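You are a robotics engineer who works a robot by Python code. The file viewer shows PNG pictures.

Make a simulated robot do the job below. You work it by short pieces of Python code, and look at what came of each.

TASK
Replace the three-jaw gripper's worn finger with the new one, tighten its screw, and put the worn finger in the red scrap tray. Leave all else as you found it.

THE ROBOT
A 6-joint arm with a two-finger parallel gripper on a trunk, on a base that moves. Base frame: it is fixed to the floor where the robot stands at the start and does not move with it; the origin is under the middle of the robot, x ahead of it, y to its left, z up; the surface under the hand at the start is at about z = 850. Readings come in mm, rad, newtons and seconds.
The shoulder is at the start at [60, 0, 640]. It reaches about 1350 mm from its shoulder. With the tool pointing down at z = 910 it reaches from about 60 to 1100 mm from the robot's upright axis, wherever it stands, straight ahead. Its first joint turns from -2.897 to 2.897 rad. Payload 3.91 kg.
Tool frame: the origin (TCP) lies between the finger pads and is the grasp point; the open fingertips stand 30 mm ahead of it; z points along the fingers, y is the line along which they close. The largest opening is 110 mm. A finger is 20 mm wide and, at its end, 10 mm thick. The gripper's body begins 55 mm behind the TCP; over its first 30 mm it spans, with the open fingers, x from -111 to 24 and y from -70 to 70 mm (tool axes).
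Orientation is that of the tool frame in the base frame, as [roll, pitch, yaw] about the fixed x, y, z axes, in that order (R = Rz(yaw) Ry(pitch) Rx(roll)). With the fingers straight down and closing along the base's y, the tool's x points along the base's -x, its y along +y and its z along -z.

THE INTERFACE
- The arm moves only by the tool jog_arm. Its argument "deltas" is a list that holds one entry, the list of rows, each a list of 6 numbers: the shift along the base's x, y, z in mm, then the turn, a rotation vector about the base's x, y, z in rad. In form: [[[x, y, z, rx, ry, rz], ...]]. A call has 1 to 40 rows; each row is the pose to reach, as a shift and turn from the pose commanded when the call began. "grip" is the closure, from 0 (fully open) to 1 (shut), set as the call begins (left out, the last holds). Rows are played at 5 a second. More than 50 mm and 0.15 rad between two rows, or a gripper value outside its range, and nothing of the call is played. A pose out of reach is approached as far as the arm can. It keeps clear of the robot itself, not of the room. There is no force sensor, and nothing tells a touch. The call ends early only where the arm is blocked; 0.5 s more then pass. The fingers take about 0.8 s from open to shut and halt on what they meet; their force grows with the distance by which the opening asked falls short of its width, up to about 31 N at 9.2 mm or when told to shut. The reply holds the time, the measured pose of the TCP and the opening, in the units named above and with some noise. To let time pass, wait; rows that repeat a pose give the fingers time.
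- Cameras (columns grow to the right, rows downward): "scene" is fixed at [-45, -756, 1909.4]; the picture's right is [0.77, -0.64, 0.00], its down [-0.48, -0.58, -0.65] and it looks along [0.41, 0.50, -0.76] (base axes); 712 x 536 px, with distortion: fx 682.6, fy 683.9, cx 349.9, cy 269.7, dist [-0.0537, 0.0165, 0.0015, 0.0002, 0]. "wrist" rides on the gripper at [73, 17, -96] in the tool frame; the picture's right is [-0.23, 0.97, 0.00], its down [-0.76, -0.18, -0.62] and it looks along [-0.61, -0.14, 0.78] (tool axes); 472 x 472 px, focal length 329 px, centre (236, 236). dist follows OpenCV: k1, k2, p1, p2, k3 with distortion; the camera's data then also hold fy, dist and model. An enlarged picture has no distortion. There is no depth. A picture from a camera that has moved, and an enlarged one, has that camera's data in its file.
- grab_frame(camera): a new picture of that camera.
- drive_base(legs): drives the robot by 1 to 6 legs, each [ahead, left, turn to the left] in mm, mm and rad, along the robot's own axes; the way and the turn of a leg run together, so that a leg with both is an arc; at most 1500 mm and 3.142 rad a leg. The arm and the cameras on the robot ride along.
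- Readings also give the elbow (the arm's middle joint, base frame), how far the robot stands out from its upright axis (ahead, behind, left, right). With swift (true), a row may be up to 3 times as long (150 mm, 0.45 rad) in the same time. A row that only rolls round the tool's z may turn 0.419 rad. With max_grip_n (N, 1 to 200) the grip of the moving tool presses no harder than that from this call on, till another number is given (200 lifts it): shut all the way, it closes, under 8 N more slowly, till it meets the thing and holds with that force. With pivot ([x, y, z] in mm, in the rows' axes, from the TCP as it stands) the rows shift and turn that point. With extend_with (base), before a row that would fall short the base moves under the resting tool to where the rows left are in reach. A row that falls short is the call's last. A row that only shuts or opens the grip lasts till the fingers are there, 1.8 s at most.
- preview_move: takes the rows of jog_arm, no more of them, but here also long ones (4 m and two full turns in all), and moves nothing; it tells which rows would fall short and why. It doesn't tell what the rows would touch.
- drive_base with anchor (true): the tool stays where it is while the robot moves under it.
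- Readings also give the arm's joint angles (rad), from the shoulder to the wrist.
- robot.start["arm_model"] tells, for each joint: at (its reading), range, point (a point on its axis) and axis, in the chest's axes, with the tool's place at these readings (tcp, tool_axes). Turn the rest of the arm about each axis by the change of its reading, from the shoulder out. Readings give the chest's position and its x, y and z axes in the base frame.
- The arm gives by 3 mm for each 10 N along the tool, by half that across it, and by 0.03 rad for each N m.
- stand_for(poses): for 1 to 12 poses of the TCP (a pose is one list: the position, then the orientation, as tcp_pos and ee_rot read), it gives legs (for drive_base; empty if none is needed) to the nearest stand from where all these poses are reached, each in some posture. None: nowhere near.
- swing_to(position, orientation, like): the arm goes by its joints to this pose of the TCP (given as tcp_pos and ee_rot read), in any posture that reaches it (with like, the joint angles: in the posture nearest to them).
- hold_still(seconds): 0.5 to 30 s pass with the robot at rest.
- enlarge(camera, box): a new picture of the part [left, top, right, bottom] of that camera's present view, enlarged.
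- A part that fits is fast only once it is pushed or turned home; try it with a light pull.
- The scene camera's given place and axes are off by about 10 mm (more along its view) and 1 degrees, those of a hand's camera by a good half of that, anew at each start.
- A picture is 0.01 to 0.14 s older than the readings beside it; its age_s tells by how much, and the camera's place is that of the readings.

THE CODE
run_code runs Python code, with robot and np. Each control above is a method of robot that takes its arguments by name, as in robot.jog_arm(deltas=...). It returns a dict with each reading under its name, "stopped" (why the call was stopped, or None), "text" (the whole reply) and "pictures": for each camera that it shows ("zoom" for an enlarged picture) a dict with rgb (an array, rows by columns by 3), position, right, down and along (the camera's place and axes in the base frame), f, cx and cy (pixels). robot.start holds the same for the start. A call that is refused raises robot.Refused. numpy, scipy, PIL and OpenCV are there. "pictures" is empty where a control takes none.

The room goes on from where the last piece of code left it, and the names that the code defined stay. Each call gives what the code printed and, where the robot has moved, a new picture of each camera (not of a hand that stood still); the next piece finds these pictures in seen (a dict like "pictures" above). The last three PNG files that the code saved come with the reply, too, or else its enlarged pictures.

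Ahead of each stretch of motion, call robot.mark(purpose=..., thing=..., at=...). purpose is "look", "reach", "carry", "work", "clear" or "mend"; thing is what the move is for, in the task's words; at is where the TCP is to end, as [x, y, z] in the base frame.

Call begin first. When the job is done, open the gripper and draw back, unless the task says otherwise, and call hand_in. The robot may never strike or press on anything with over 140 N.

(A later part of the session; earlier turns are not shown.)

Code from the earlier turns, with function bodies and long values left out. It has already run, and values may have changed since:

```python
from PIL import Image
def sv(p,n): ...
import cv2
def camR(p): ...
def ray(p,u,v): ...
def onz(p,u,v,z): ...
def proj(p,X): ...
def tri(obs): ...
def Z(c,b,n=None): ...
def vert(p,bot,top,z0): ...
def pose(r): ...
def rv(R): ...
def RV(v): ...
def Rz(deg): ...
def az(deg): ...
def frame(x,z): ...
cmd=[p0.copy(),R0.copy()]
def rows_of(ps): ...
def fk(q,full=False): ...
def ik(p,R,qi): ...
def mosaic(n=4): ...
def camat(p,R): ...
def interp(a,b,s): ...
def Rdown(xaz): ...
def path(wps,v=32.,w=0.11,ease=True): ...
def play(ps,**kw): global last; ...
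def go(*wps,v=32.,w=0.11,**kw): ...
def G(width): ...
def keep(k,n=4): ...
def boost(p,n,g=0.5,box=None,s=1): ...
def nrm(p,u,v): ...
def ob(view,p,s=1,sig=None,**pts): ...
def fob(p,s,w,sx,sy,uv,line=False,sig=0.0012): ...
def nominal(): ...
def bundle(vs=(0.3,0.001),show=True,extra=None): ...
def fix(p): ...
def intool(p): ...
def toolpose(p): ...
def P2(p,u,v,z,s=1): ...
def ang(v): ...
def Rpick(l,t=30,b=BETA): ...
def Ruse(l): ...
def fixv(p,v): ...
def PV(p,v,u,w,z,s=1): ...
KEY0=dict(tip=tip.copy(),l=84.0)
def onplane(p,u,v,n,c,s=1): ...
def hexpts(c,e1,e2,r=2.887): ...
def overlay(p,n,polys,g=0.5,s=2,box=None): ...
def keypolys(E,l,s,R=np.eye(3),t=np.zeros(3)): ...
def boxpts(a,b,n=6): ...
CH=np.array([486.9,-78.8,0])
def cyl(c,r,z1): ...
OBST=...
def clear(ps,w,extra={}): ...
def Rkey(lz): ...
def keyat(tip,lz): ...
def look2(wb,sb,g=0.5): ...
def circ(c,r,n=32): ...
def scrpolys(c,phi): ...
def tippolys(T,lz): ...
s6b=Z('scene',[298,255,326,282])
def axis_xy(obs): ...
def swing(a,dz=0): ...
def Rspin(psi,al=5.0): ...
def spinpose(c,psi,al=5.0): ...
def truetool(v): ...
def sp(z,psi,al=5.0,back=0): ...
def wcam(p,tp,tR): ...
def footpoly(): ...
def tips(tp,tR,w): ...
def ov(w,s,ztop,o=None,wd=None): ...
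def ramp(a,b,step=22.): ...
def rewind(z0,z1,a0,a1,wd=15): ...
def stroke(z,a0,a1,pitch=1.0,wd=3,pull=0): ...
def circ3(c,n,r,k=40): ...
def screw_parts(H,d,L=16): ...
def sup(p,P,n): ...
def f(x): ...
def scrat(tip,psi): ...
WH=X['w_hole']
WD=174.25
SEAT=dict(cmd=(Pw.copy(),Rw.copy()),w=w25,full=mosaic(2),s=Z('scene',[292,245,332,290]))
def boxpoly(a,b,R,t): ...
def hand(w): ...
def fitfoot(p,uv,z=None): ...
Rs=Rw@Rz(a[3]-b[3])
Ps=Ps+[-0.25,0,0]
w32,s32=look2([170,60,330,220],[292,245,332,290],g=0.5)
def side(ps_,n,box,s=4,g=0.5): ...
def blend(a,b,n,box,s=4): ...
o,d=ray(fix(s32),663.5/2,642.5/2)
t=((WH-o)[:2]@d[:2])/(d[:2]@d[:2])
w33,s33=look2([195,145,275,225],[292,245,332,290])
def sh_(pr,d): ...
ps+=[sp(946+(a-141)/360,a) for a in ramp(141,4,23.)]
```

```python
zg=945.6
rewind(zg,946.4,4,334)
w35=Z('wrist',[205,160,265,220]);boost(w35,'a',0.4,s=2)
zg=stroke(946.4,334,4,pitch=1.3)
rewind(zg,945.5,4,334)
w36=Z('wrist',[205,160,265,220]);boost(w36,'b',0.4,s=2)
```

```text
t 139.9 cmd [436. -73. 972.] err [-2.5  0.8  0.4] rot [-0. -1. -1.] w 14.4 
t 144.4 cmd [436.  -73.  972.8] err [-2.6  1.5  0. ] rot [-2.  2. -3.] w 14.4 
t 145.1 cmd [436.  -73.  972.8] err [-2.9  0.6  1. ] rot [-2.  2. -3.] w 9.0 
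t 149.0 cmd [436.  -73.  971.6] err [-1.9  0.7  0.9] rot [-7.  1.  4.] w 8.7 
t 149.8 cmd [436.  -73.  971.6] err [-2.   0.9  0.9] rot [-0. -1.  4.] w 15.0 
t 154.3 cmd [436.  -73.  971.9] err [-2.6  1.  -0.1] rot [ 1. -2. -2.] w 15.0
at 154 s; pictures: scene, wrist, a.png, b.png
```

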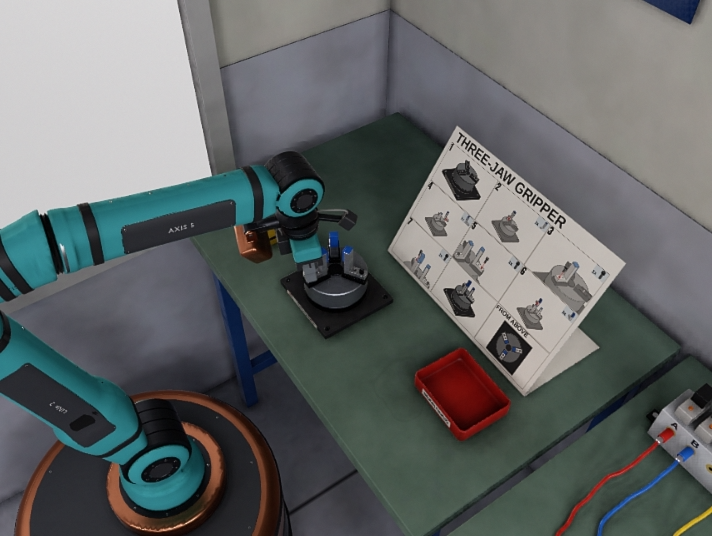

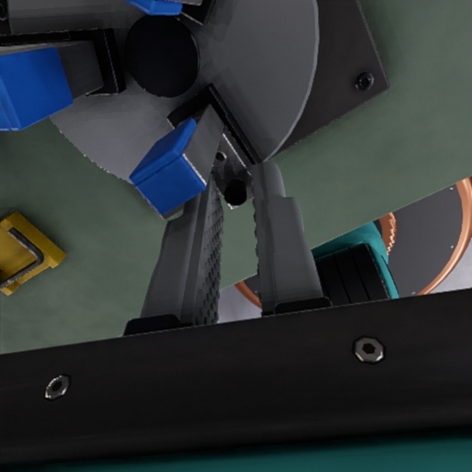

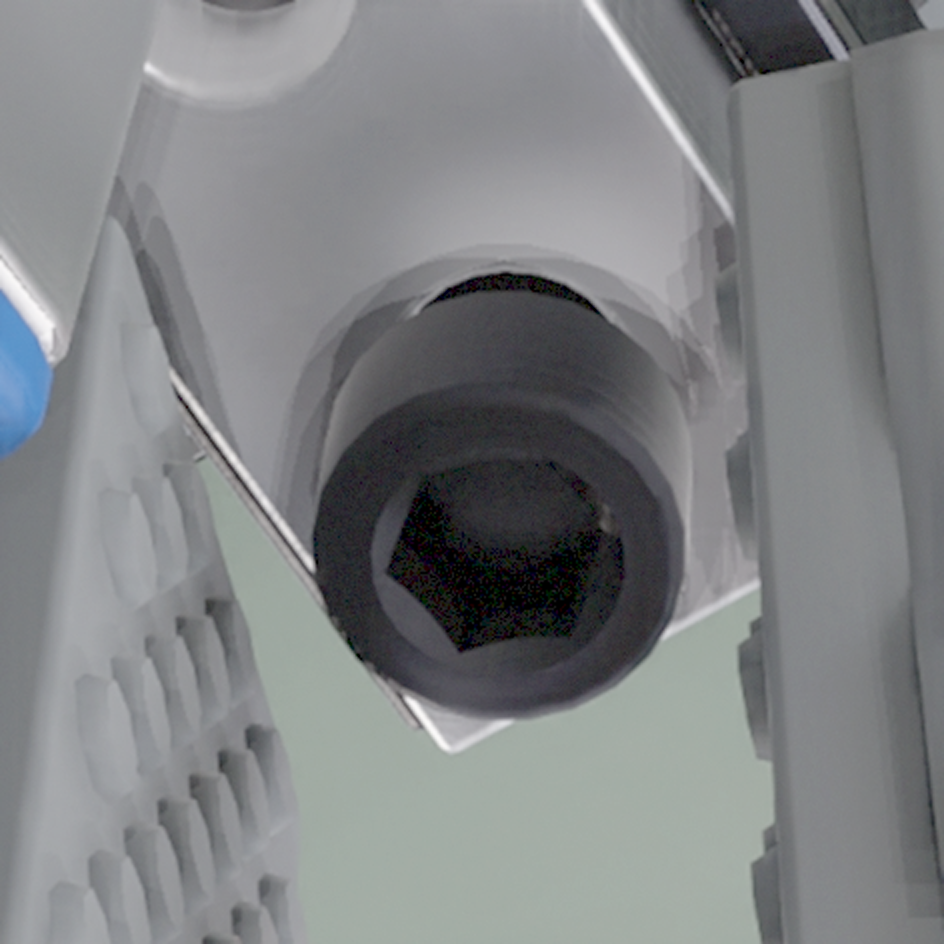

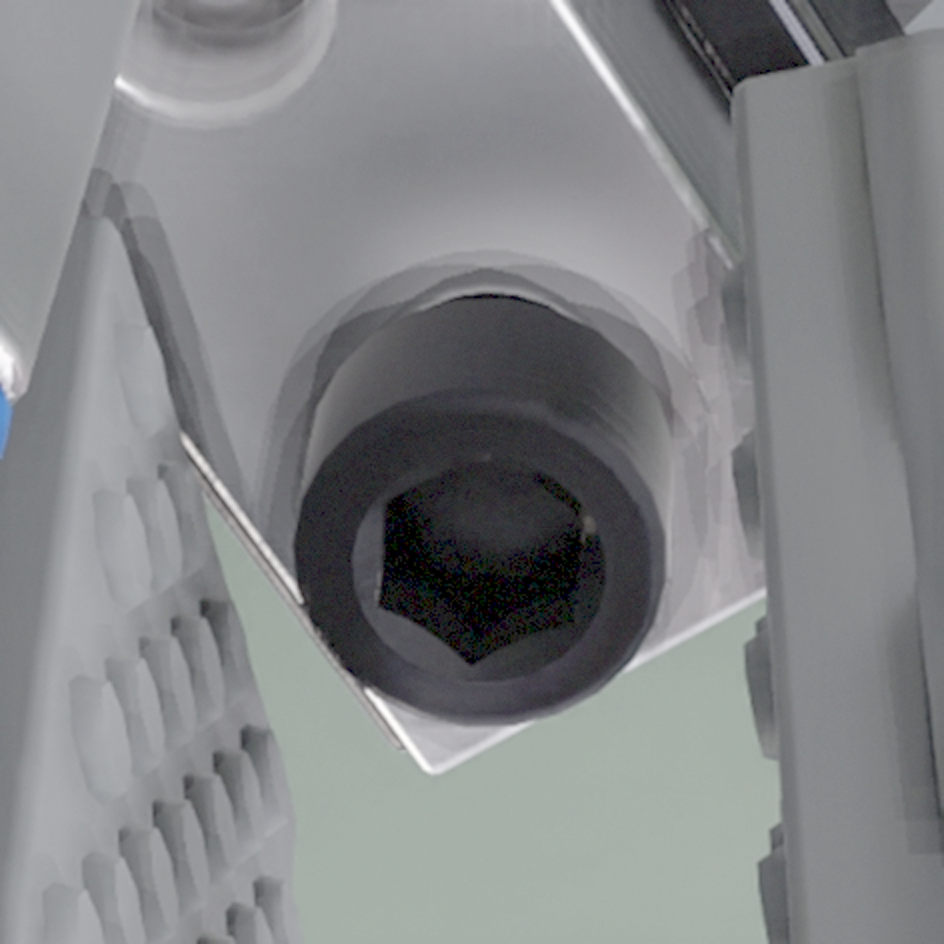

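```python
zg=stroke(945.5,334,4,pitch=1.0)
rewind(zg,944.8,4,334);w=Z('wrist',[205,160,265,220]);boost(w,'a',0.4,s=2)
zg=stroke(944.8,334,4,pitch=1.0)
rewind(zg,944.2,4,334);w=Z('wrist',[205,160,265,220]);boost(w,'b',0.4,s=2)
zg=stroke(944.2,334,4,pitch=0.8)
rewind(zg,943.7,4,334);w37=Z('wrist',[205,160,265,220]);boost(w37,'c',0.4,s=2)
```

```text
t 154.9 cmd [436.  -73.  971.9] err [-2.5  1.3 -0.2] rot [ 2.  1. -2.] w 9.0 
t 158.8 cmd [436. -73. 971.] err [-1.5 -0.1  1.4] rot [-3. -1.  0.] w 8.7 
t 159.2 cmd [436. -73. 971.] err [-1.3  0.4  1.4] rot [-1.  3.  2.] w 14.5 
t 163.6 cmd [436.  -73.  971.2] err [-2.   0.4  1.7] rot [1. 1. 0.] w 14.5 
t 164.3 cmd [436.  -73.  971.2] err [-2.1  1.3  1. ] rot [ 3.  4. -2.] w 9.0 
t 168.2 cmd [436.  -73.  970.3] err [-2.9  0.3  0.4] rot [-1.  1.  1.] w 8.9 
t 168.7 cmd [436.  -73.  970.3] err [-1.8  0.5  1.5] rot [-3. -0. -1.] w 15.4 
t 173.2 cmd [436.  -73.  970.6] err [-2.1 -0.1  2. ] rot [ 2. -1. -2.] w 15.4 
t 173.9 cmd [436.  -73.  970.6] err [-2.4 -0.2  2.1] rot [ 0.  1. -3.] w 9.1 
t 177.8 cmd [436.  -73.  969.9] err [-2.9  0.6  0.9] rot [-4. -0.  2.] w 8.7 
t 178.1 cmd [436.  -73.  969.9] err [-2.9  0.7  1. ] rot [-4. -0.  2.] w 14.5 
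t 182.5 cmd [436.  -73.  970.1] err [-1.2  1.   0.2] rot [-4.  2. -2.] w 14.5
at 183 s; pictures: scene, wrist, a.png, b.png, c.png
```

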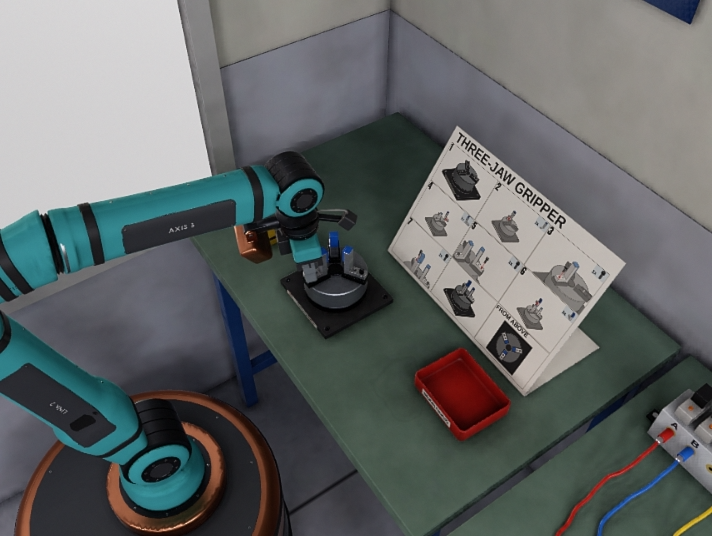

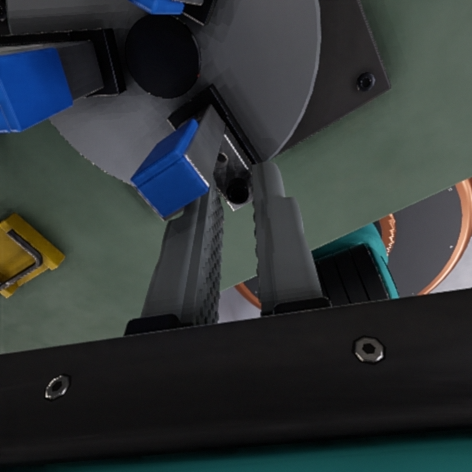

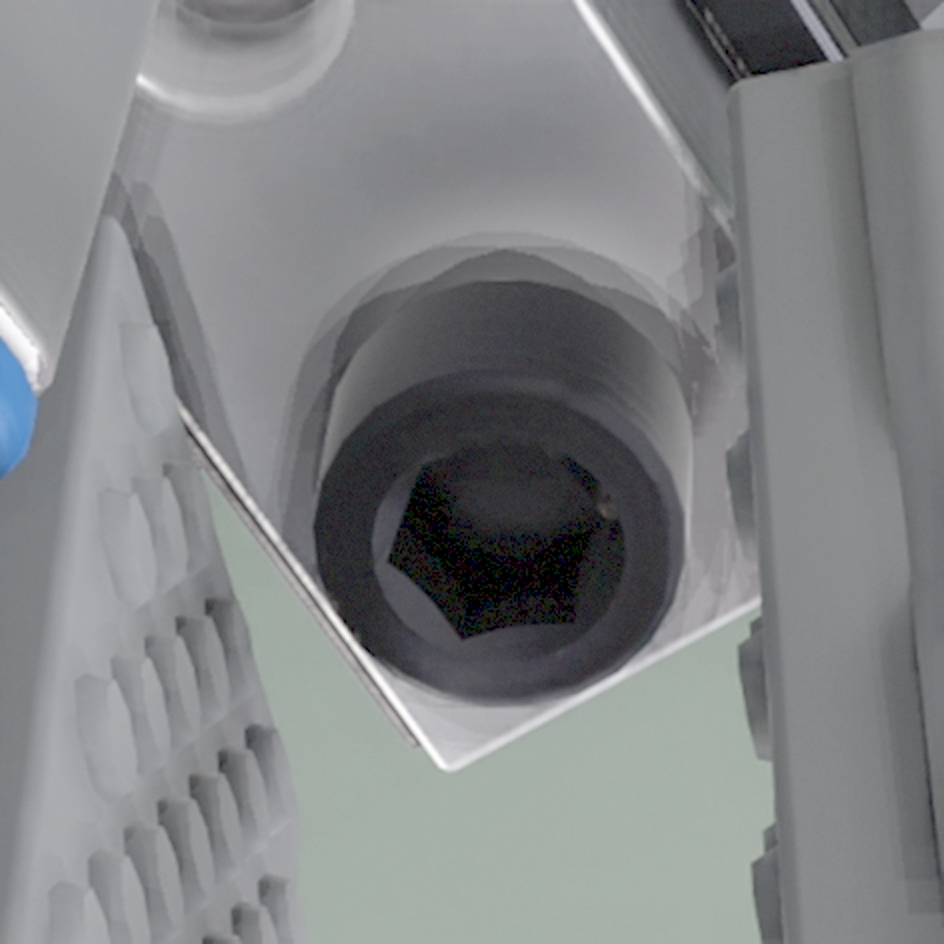

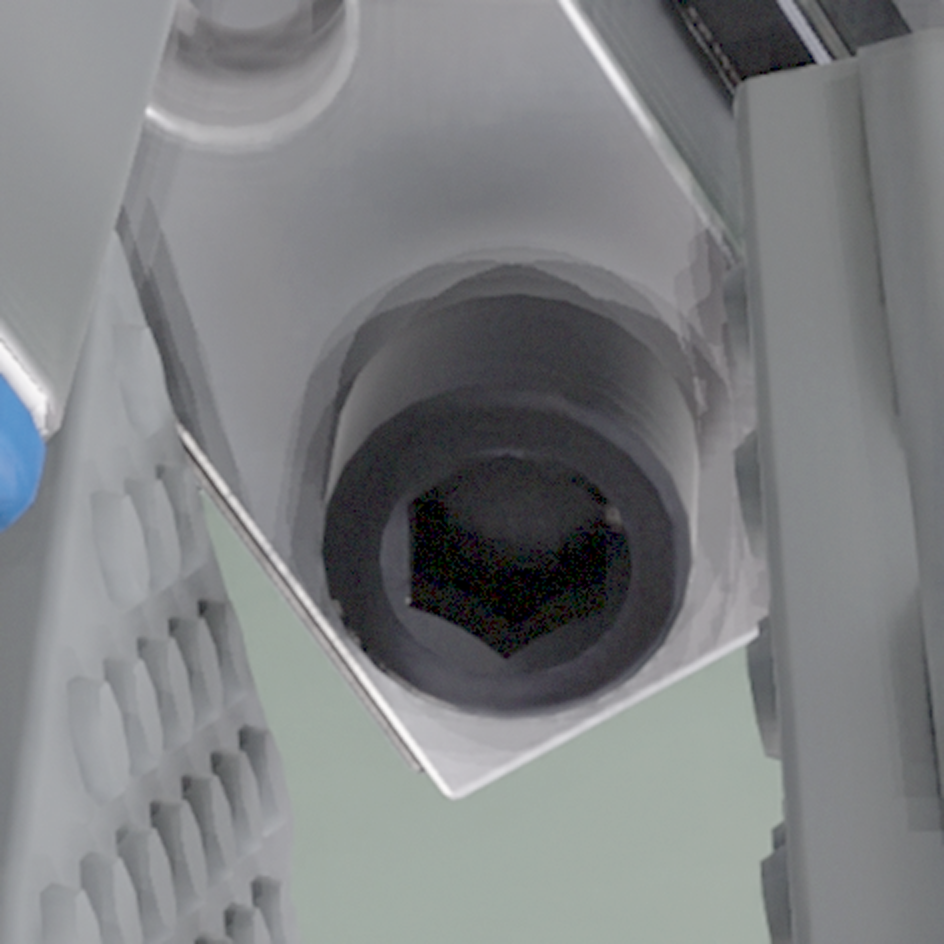

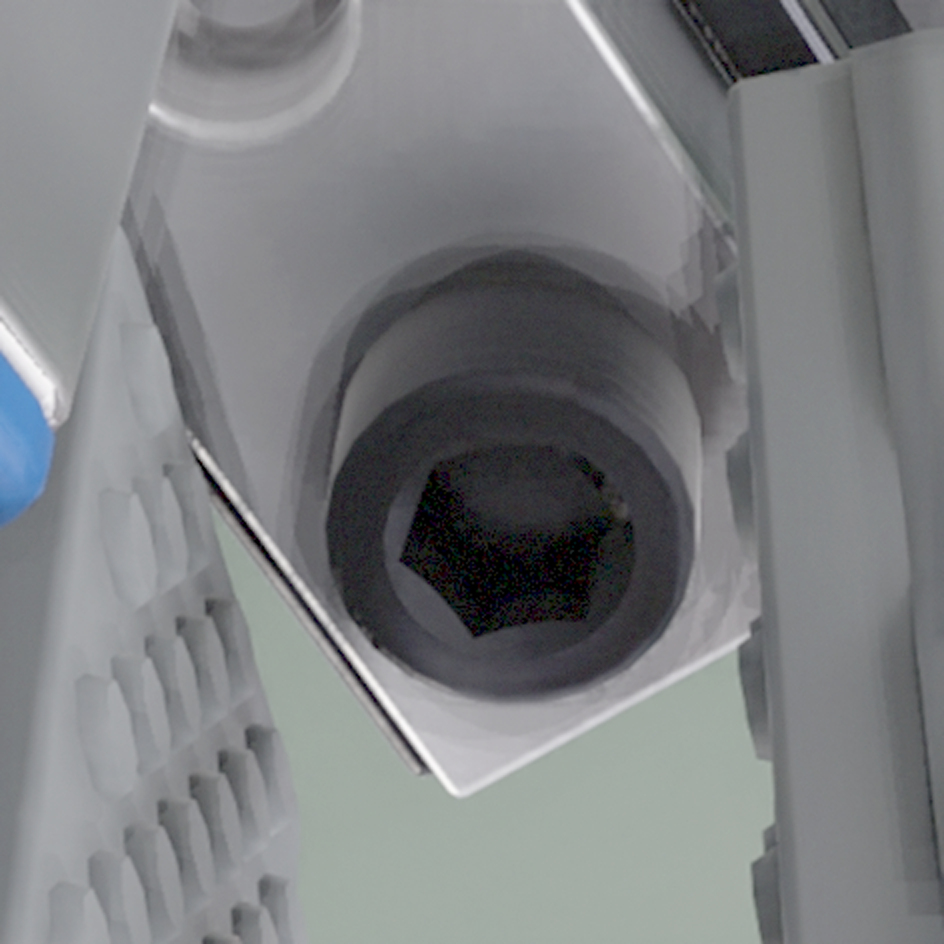

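```python
zg=stroke(943.7,334,4,pitch=0.5,wd=1)
w38,s38=look2([205,160,265,220],[292,245,332,290],g=0.4)
```

```text
t 183.1 cmd [436.  -73.  970.1] err [-1.4  0.5  0.1] rot [-4.  2. -2.] w 9.0 
t 187.0 cmd [436.  -73.  969.6] err [-1.5  0.4  1.9] rot [3. 2. 4.] w 8.9 
off [-1.53  0.88  1.23] [-0.   1.8  1.6]
at 187 s; pictures: scene, wrist, a.png, b.png
```

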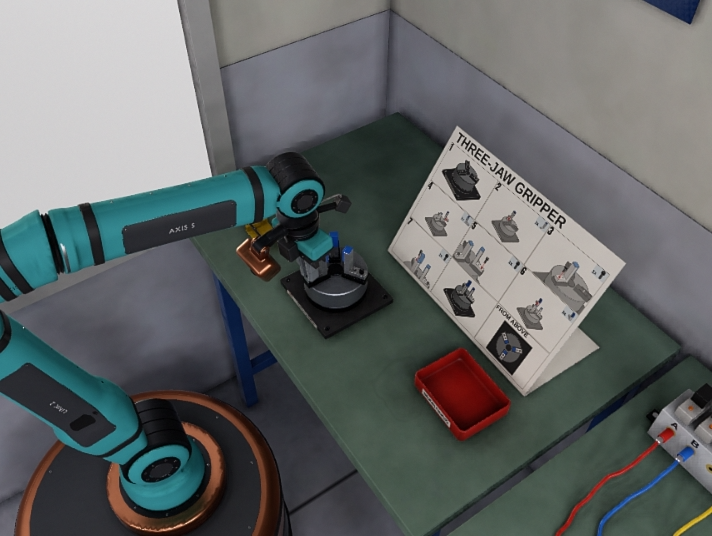

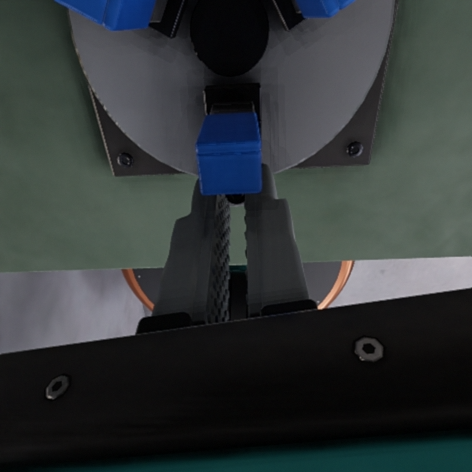

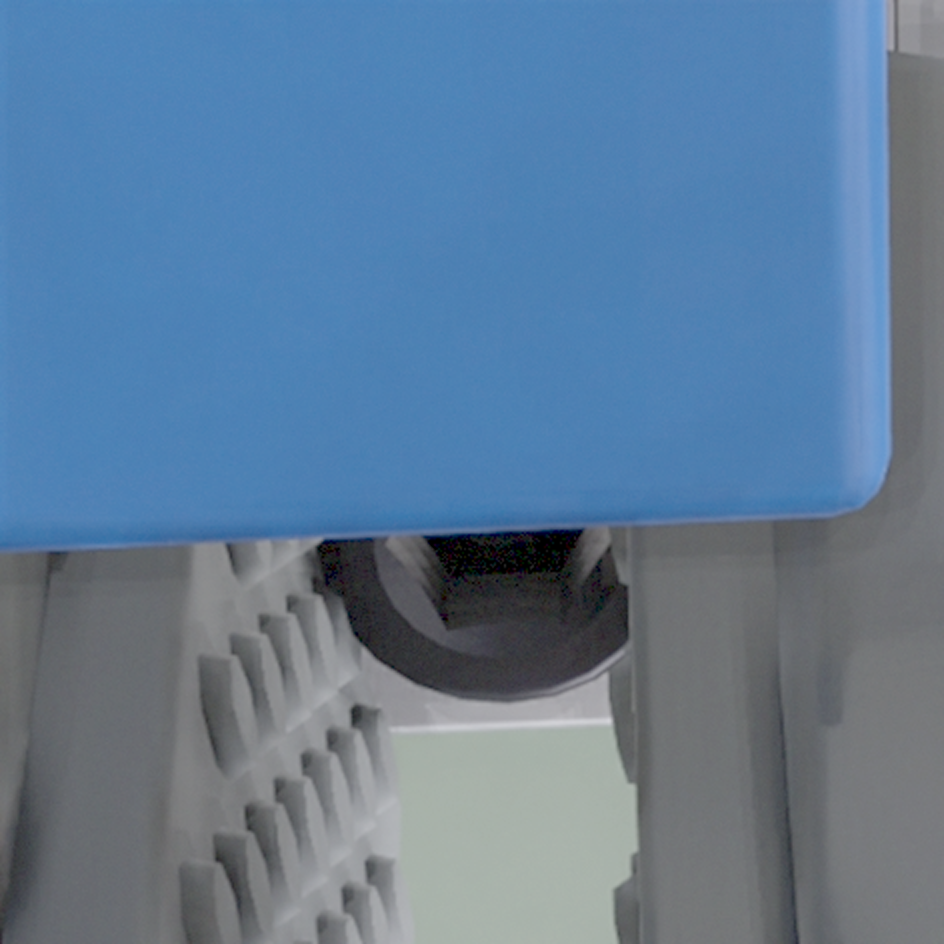

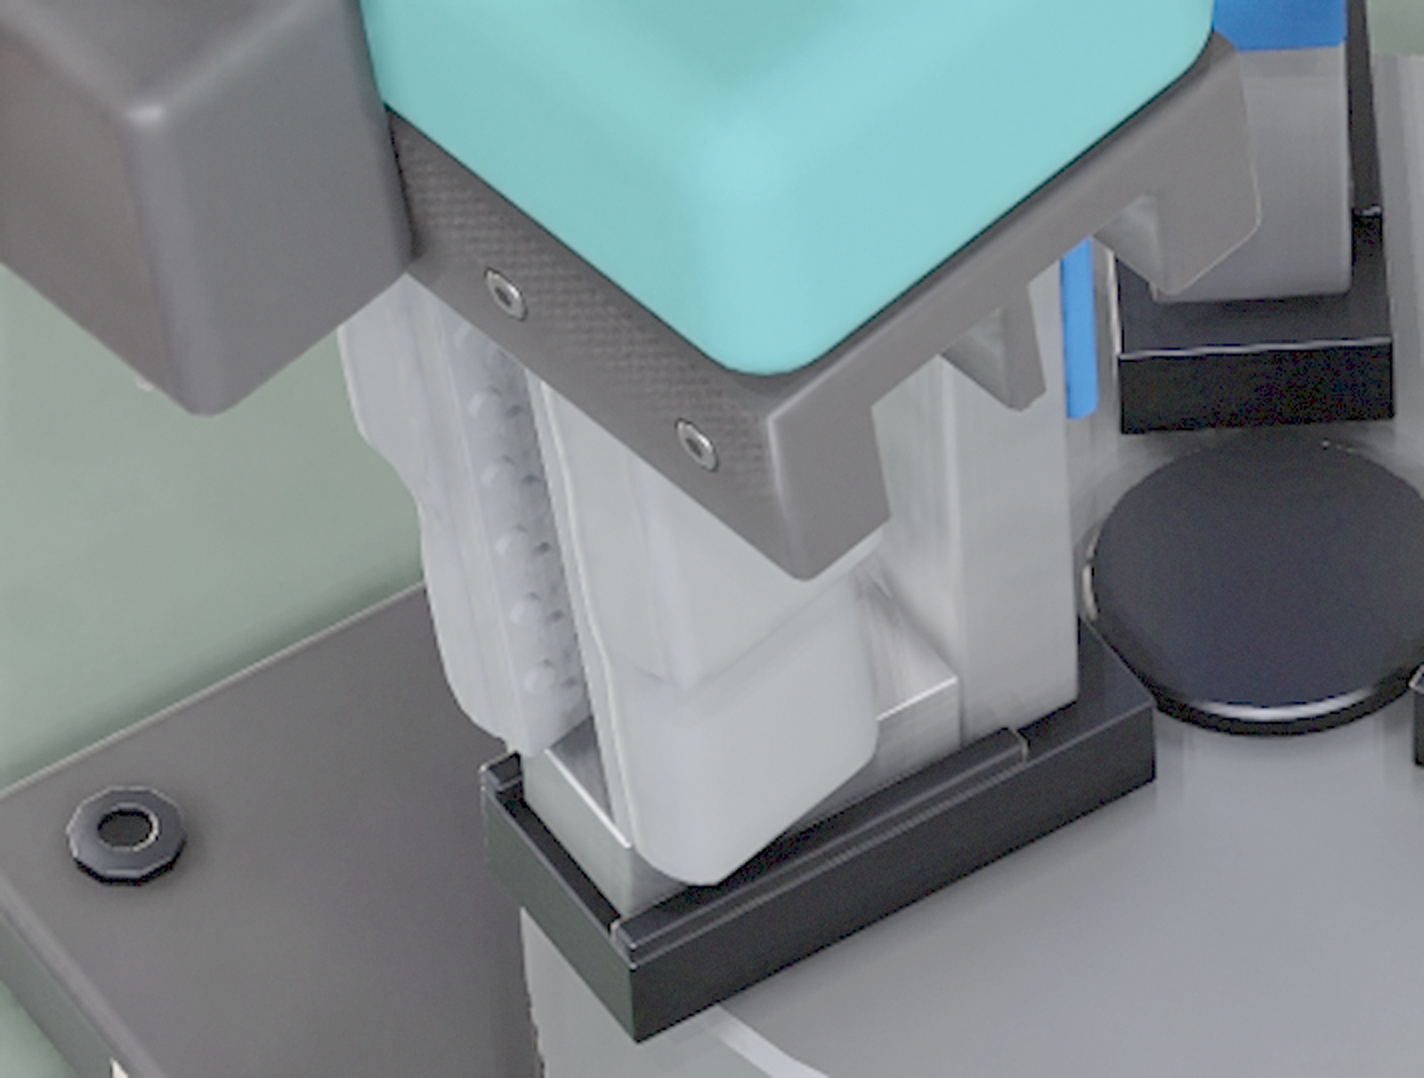

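```python
rewind(zg,943.5,4,174)
w39=Z('wrist',[205,160,265,220]);boost(w39,'c',0.4,s=2)
zg=stroke(943.5,174,4,pitch=0.6,wd=0)
w40,s40=look2([205,160,265,220],[292,245,332,290],g=0.4)
```

```text
t 187.6 cmd [436.  -73.  969.6] err [-1.9  0.1  1.9] rot [4. 3. 2.] w 14.8 
t 190.8 cmd [436.  -73.  969.9] err [-1.   0.4  1.7] rot [2. 7. 3.] w 14.8 
t 191.4 cmd [436.  -73.  969.9] err [-1.   0.3  1.7] rot [6. 1. 2.] w 9.0 
t 193.9 cmd [436.  -73.  969.6] err [-1.6  0.4  2. ] rot [ 1. -2. -1.] w 8.9 
off [-0.73  1.82  0.66] [ 1.5  0.1 -1.2]
at 194 s; pictures: scene, wrist, c.png, a.png, b.png
```

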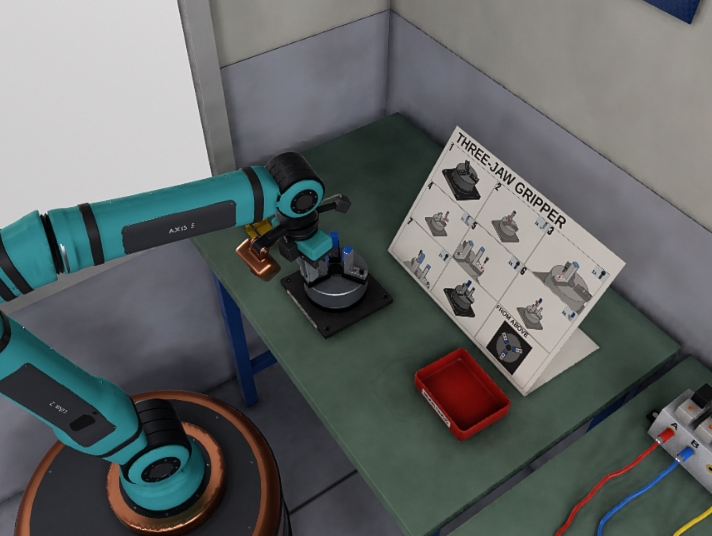

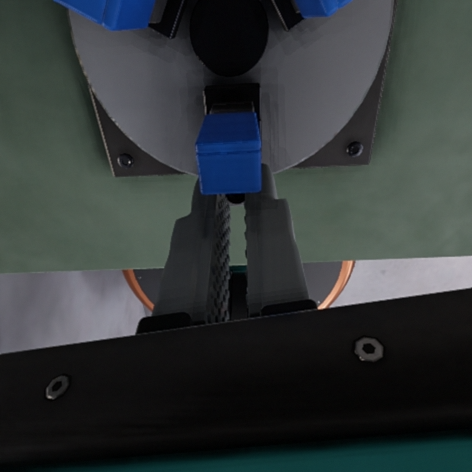

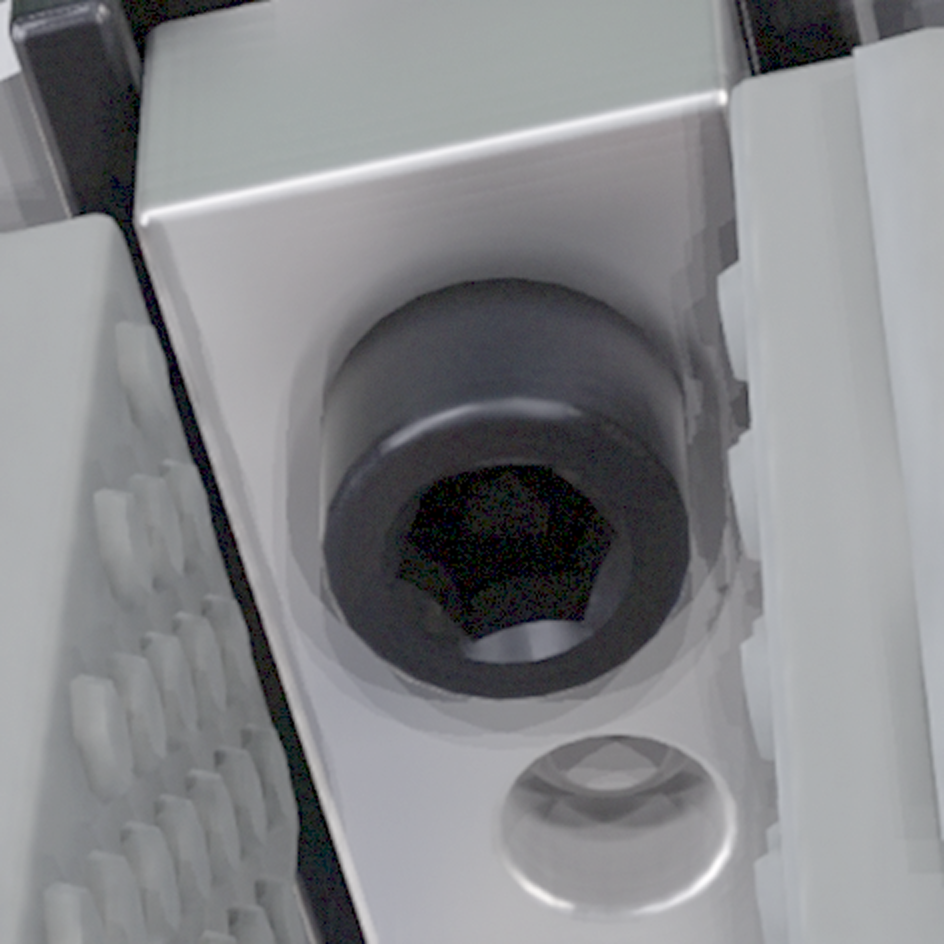

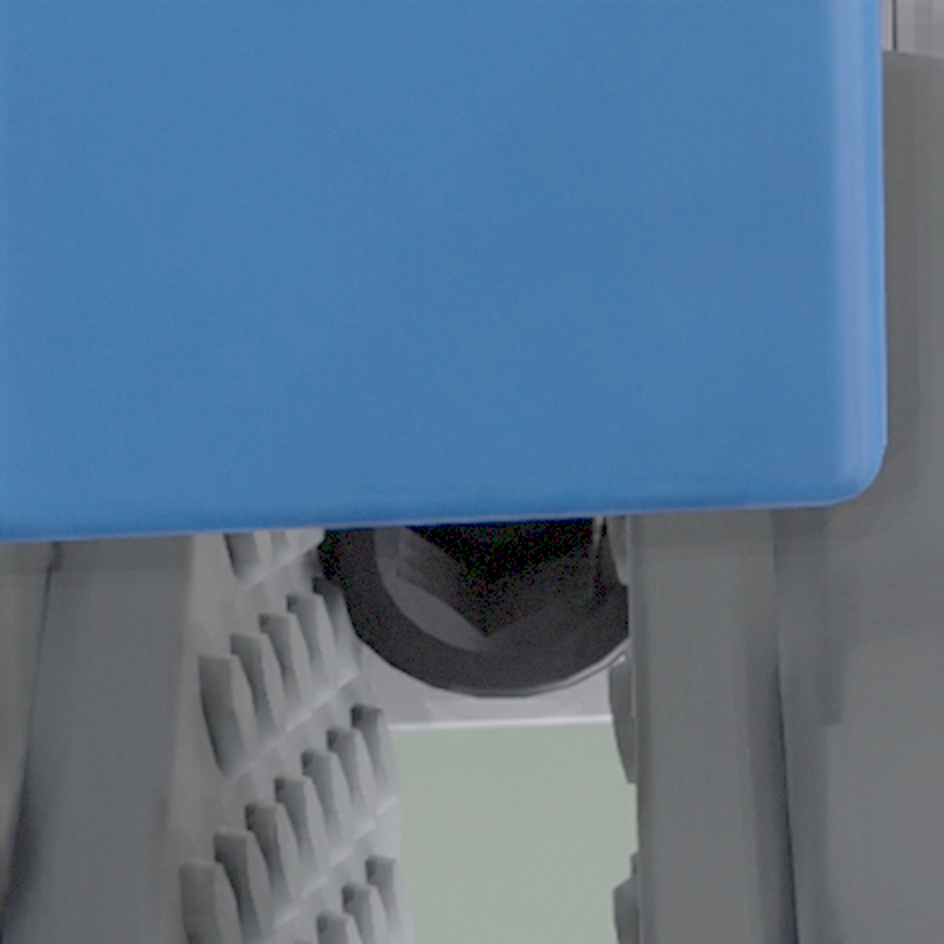

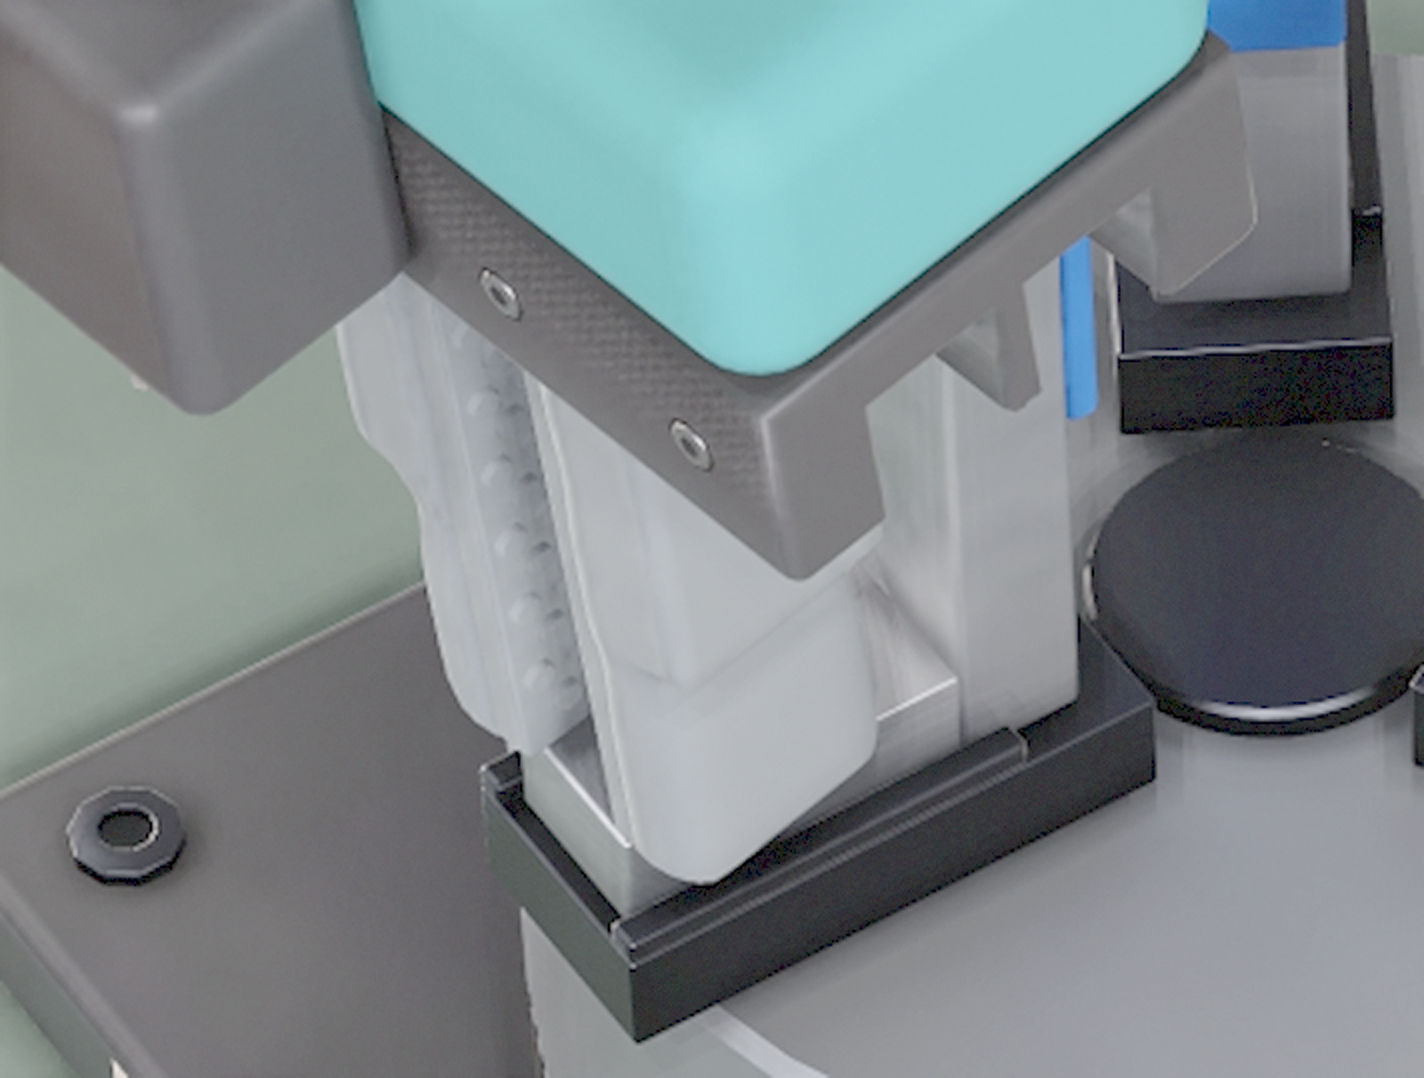

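```python
robot.mark(purpose='clear',thing="new finger's screw",at=list(sp(975,20,back=6)[0]))
play([(cmd[0],cmd[1])],grip=G(14))
play([sp(947,4),sp(955,6,back=2),sp(965,11,back=4),sp(975,17,back=6)])
s41=Z('scene',[298,255,326,282]);w41=Z('wrist',[200,120,280,200]);boost(w41,'b',0.45,s=2)
side([s6b,s41],'a',[270,300,390,430],s=6)
blend(s6b,s41,'c',[270,300,390,430],s=7)
```

```text
t 194.4 cmd [436.  -73.  969.6] err [-1.5  1.1  1. ] rot [ 1. -0. -3.] w 13.6 
t 195.9 cmd [ 430.1  -72.4 1001.4] err [-1.9  0.4  0.7] rot [-4. -3. -3.] w 13.6
at 196 s; pictures: scene, wrist, b.png, a.png, c.png
```

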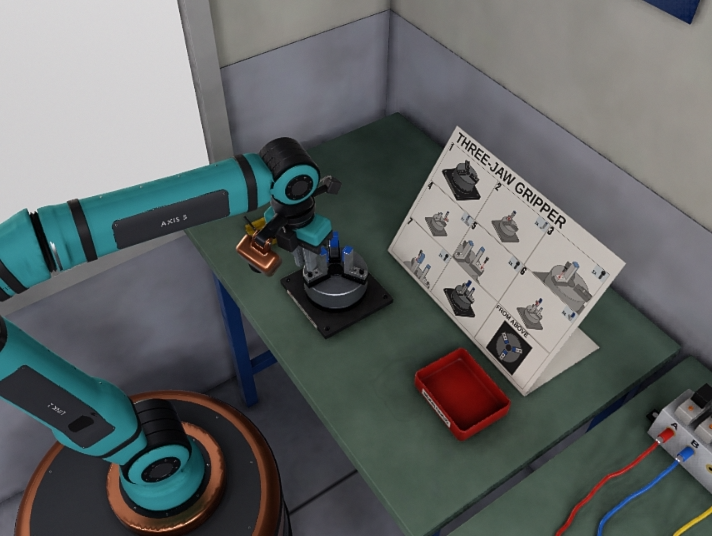

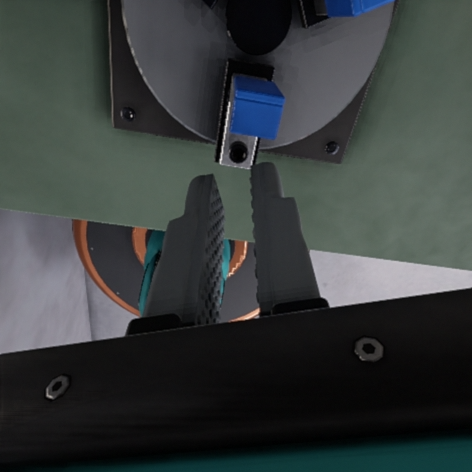

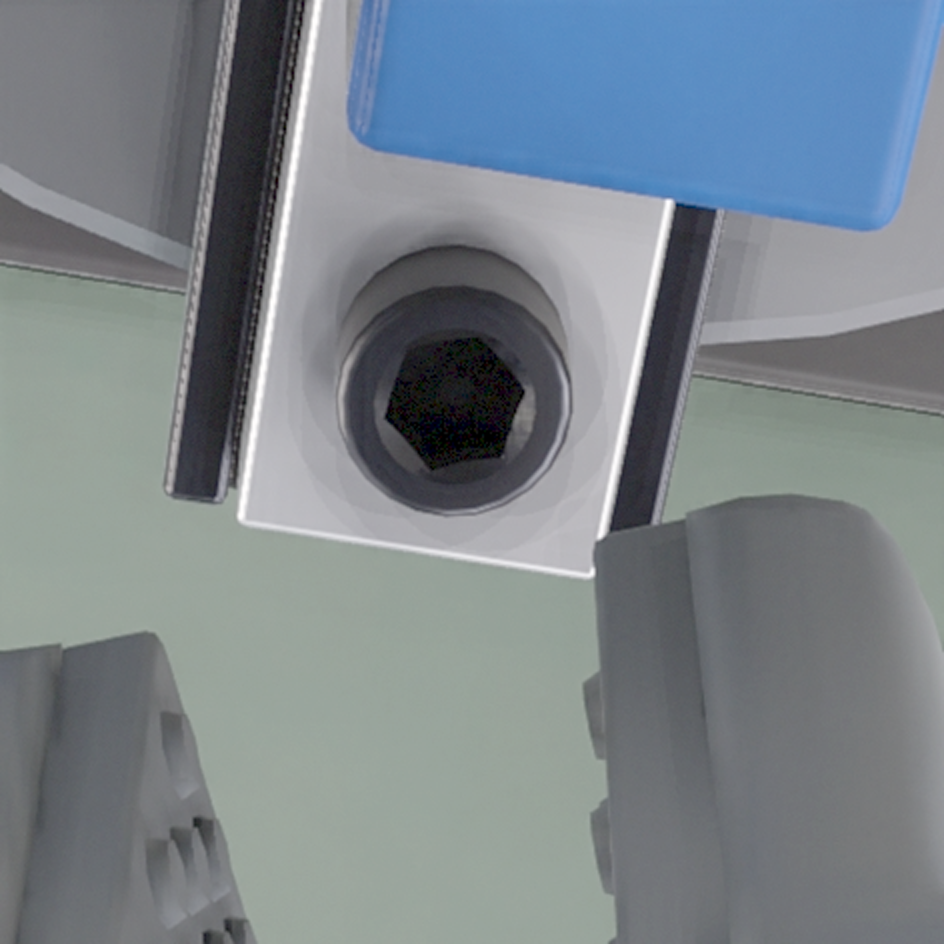

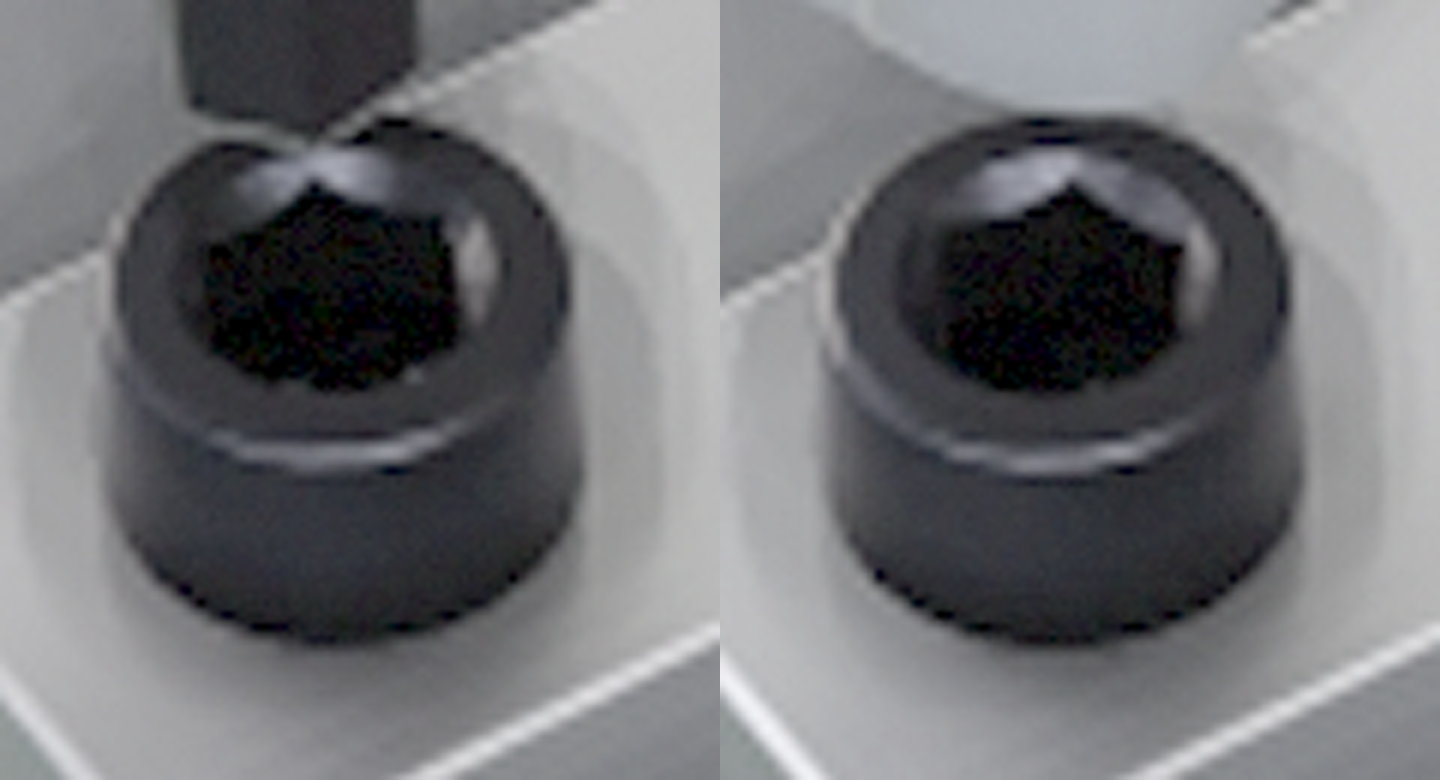

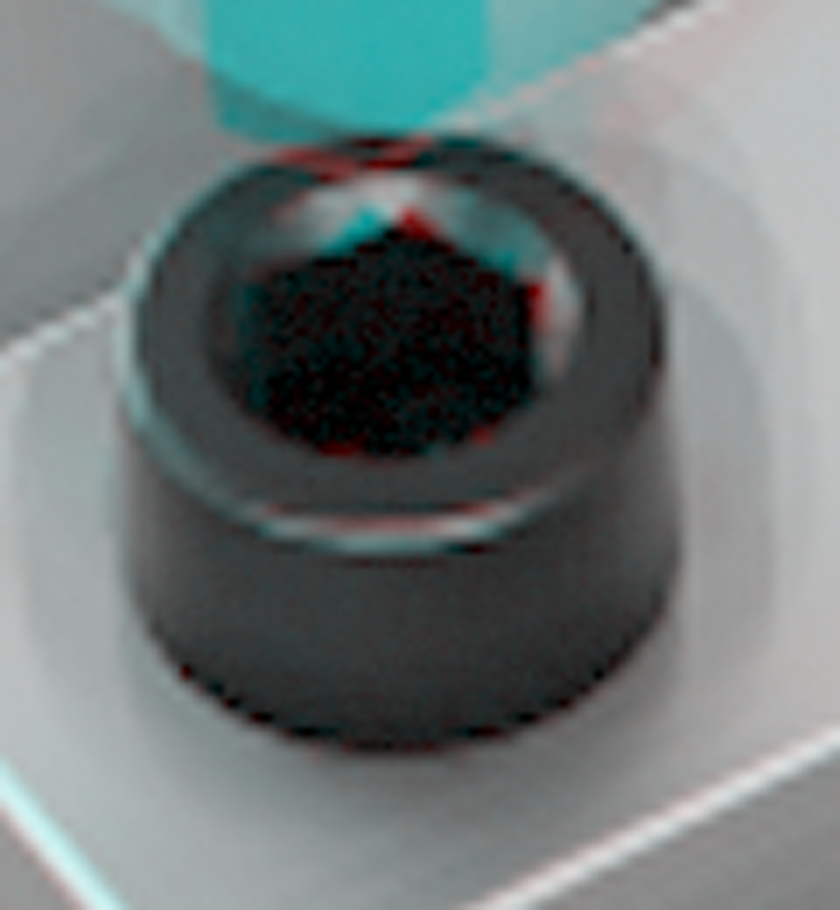

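```python
W=fix(w41);cs_=np.array([onz(W,(u+.5)/2,(v+.5)/2,945) for u,v in [(474,337),(525,390),(502,458),(432,471),(386,417),(409,350)]]);cc=cs_.mean(0)
A_=np.array([ang(c-cc) for c in cs_]);PH=np.degrees(np.angle(np.exp(6j*np.radians(A_)).mean()))/6%60;print(A_,PH,cc)
OBST['p1']=cyl(CH+22*az(173.8),9,990)
Pq,Rp=KEY0['cmd2'];Pq=Pq-[0,0,0.2]
a1=(Pq-45*Rp[:,2],Rp);st=(cmd[0],cmd[1])
ps=path([(np.array([424,-45,1020.]),interp(st,a1,0.12)[1]),(np.array([428,130,990.]),interp(st,a1,0.7)[1]),a1,(Pq-22*Rp[:,2],Rp)])+[(Pq-d*Rp[:,2],Rp) for d in (14,)]
print(len(ps),clear(ps,13))
```

```text
[ -11.602  -74.71  -135.637  165.728  104.403   43.173] 45.21906797839264 [436.729 -72.456 945.   ]
15 {'body': (61.1, 'table', 14), 'copper': (66.4, 'table', 14), 'cam': (100.5, 'table', 14), 'fing': (10.5, 'p1', 0)}
at 196 s; pictures: none, as the robot has not moved
```

```python
robot.mark(purpose='reach',thing='hex key',at=list(Pq))
play(ps+[(Pq-d*Rp[:,2],Rp) for d in (7,2,0)],grip=G(12))
w42,s42=look2([185,150,305,270],[235,200,295,255])
```

```text
t 200.1 cmd [456.5 203.4 885.2] err [-1.9  2.1  0.4] rot [-4.  0. -3.] w 12.3 
off [-1.72  1.9   0.05] [-2.2  1.  -3.3]
at 200 s; pictures: scene, wrist, a.png, b.png
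```

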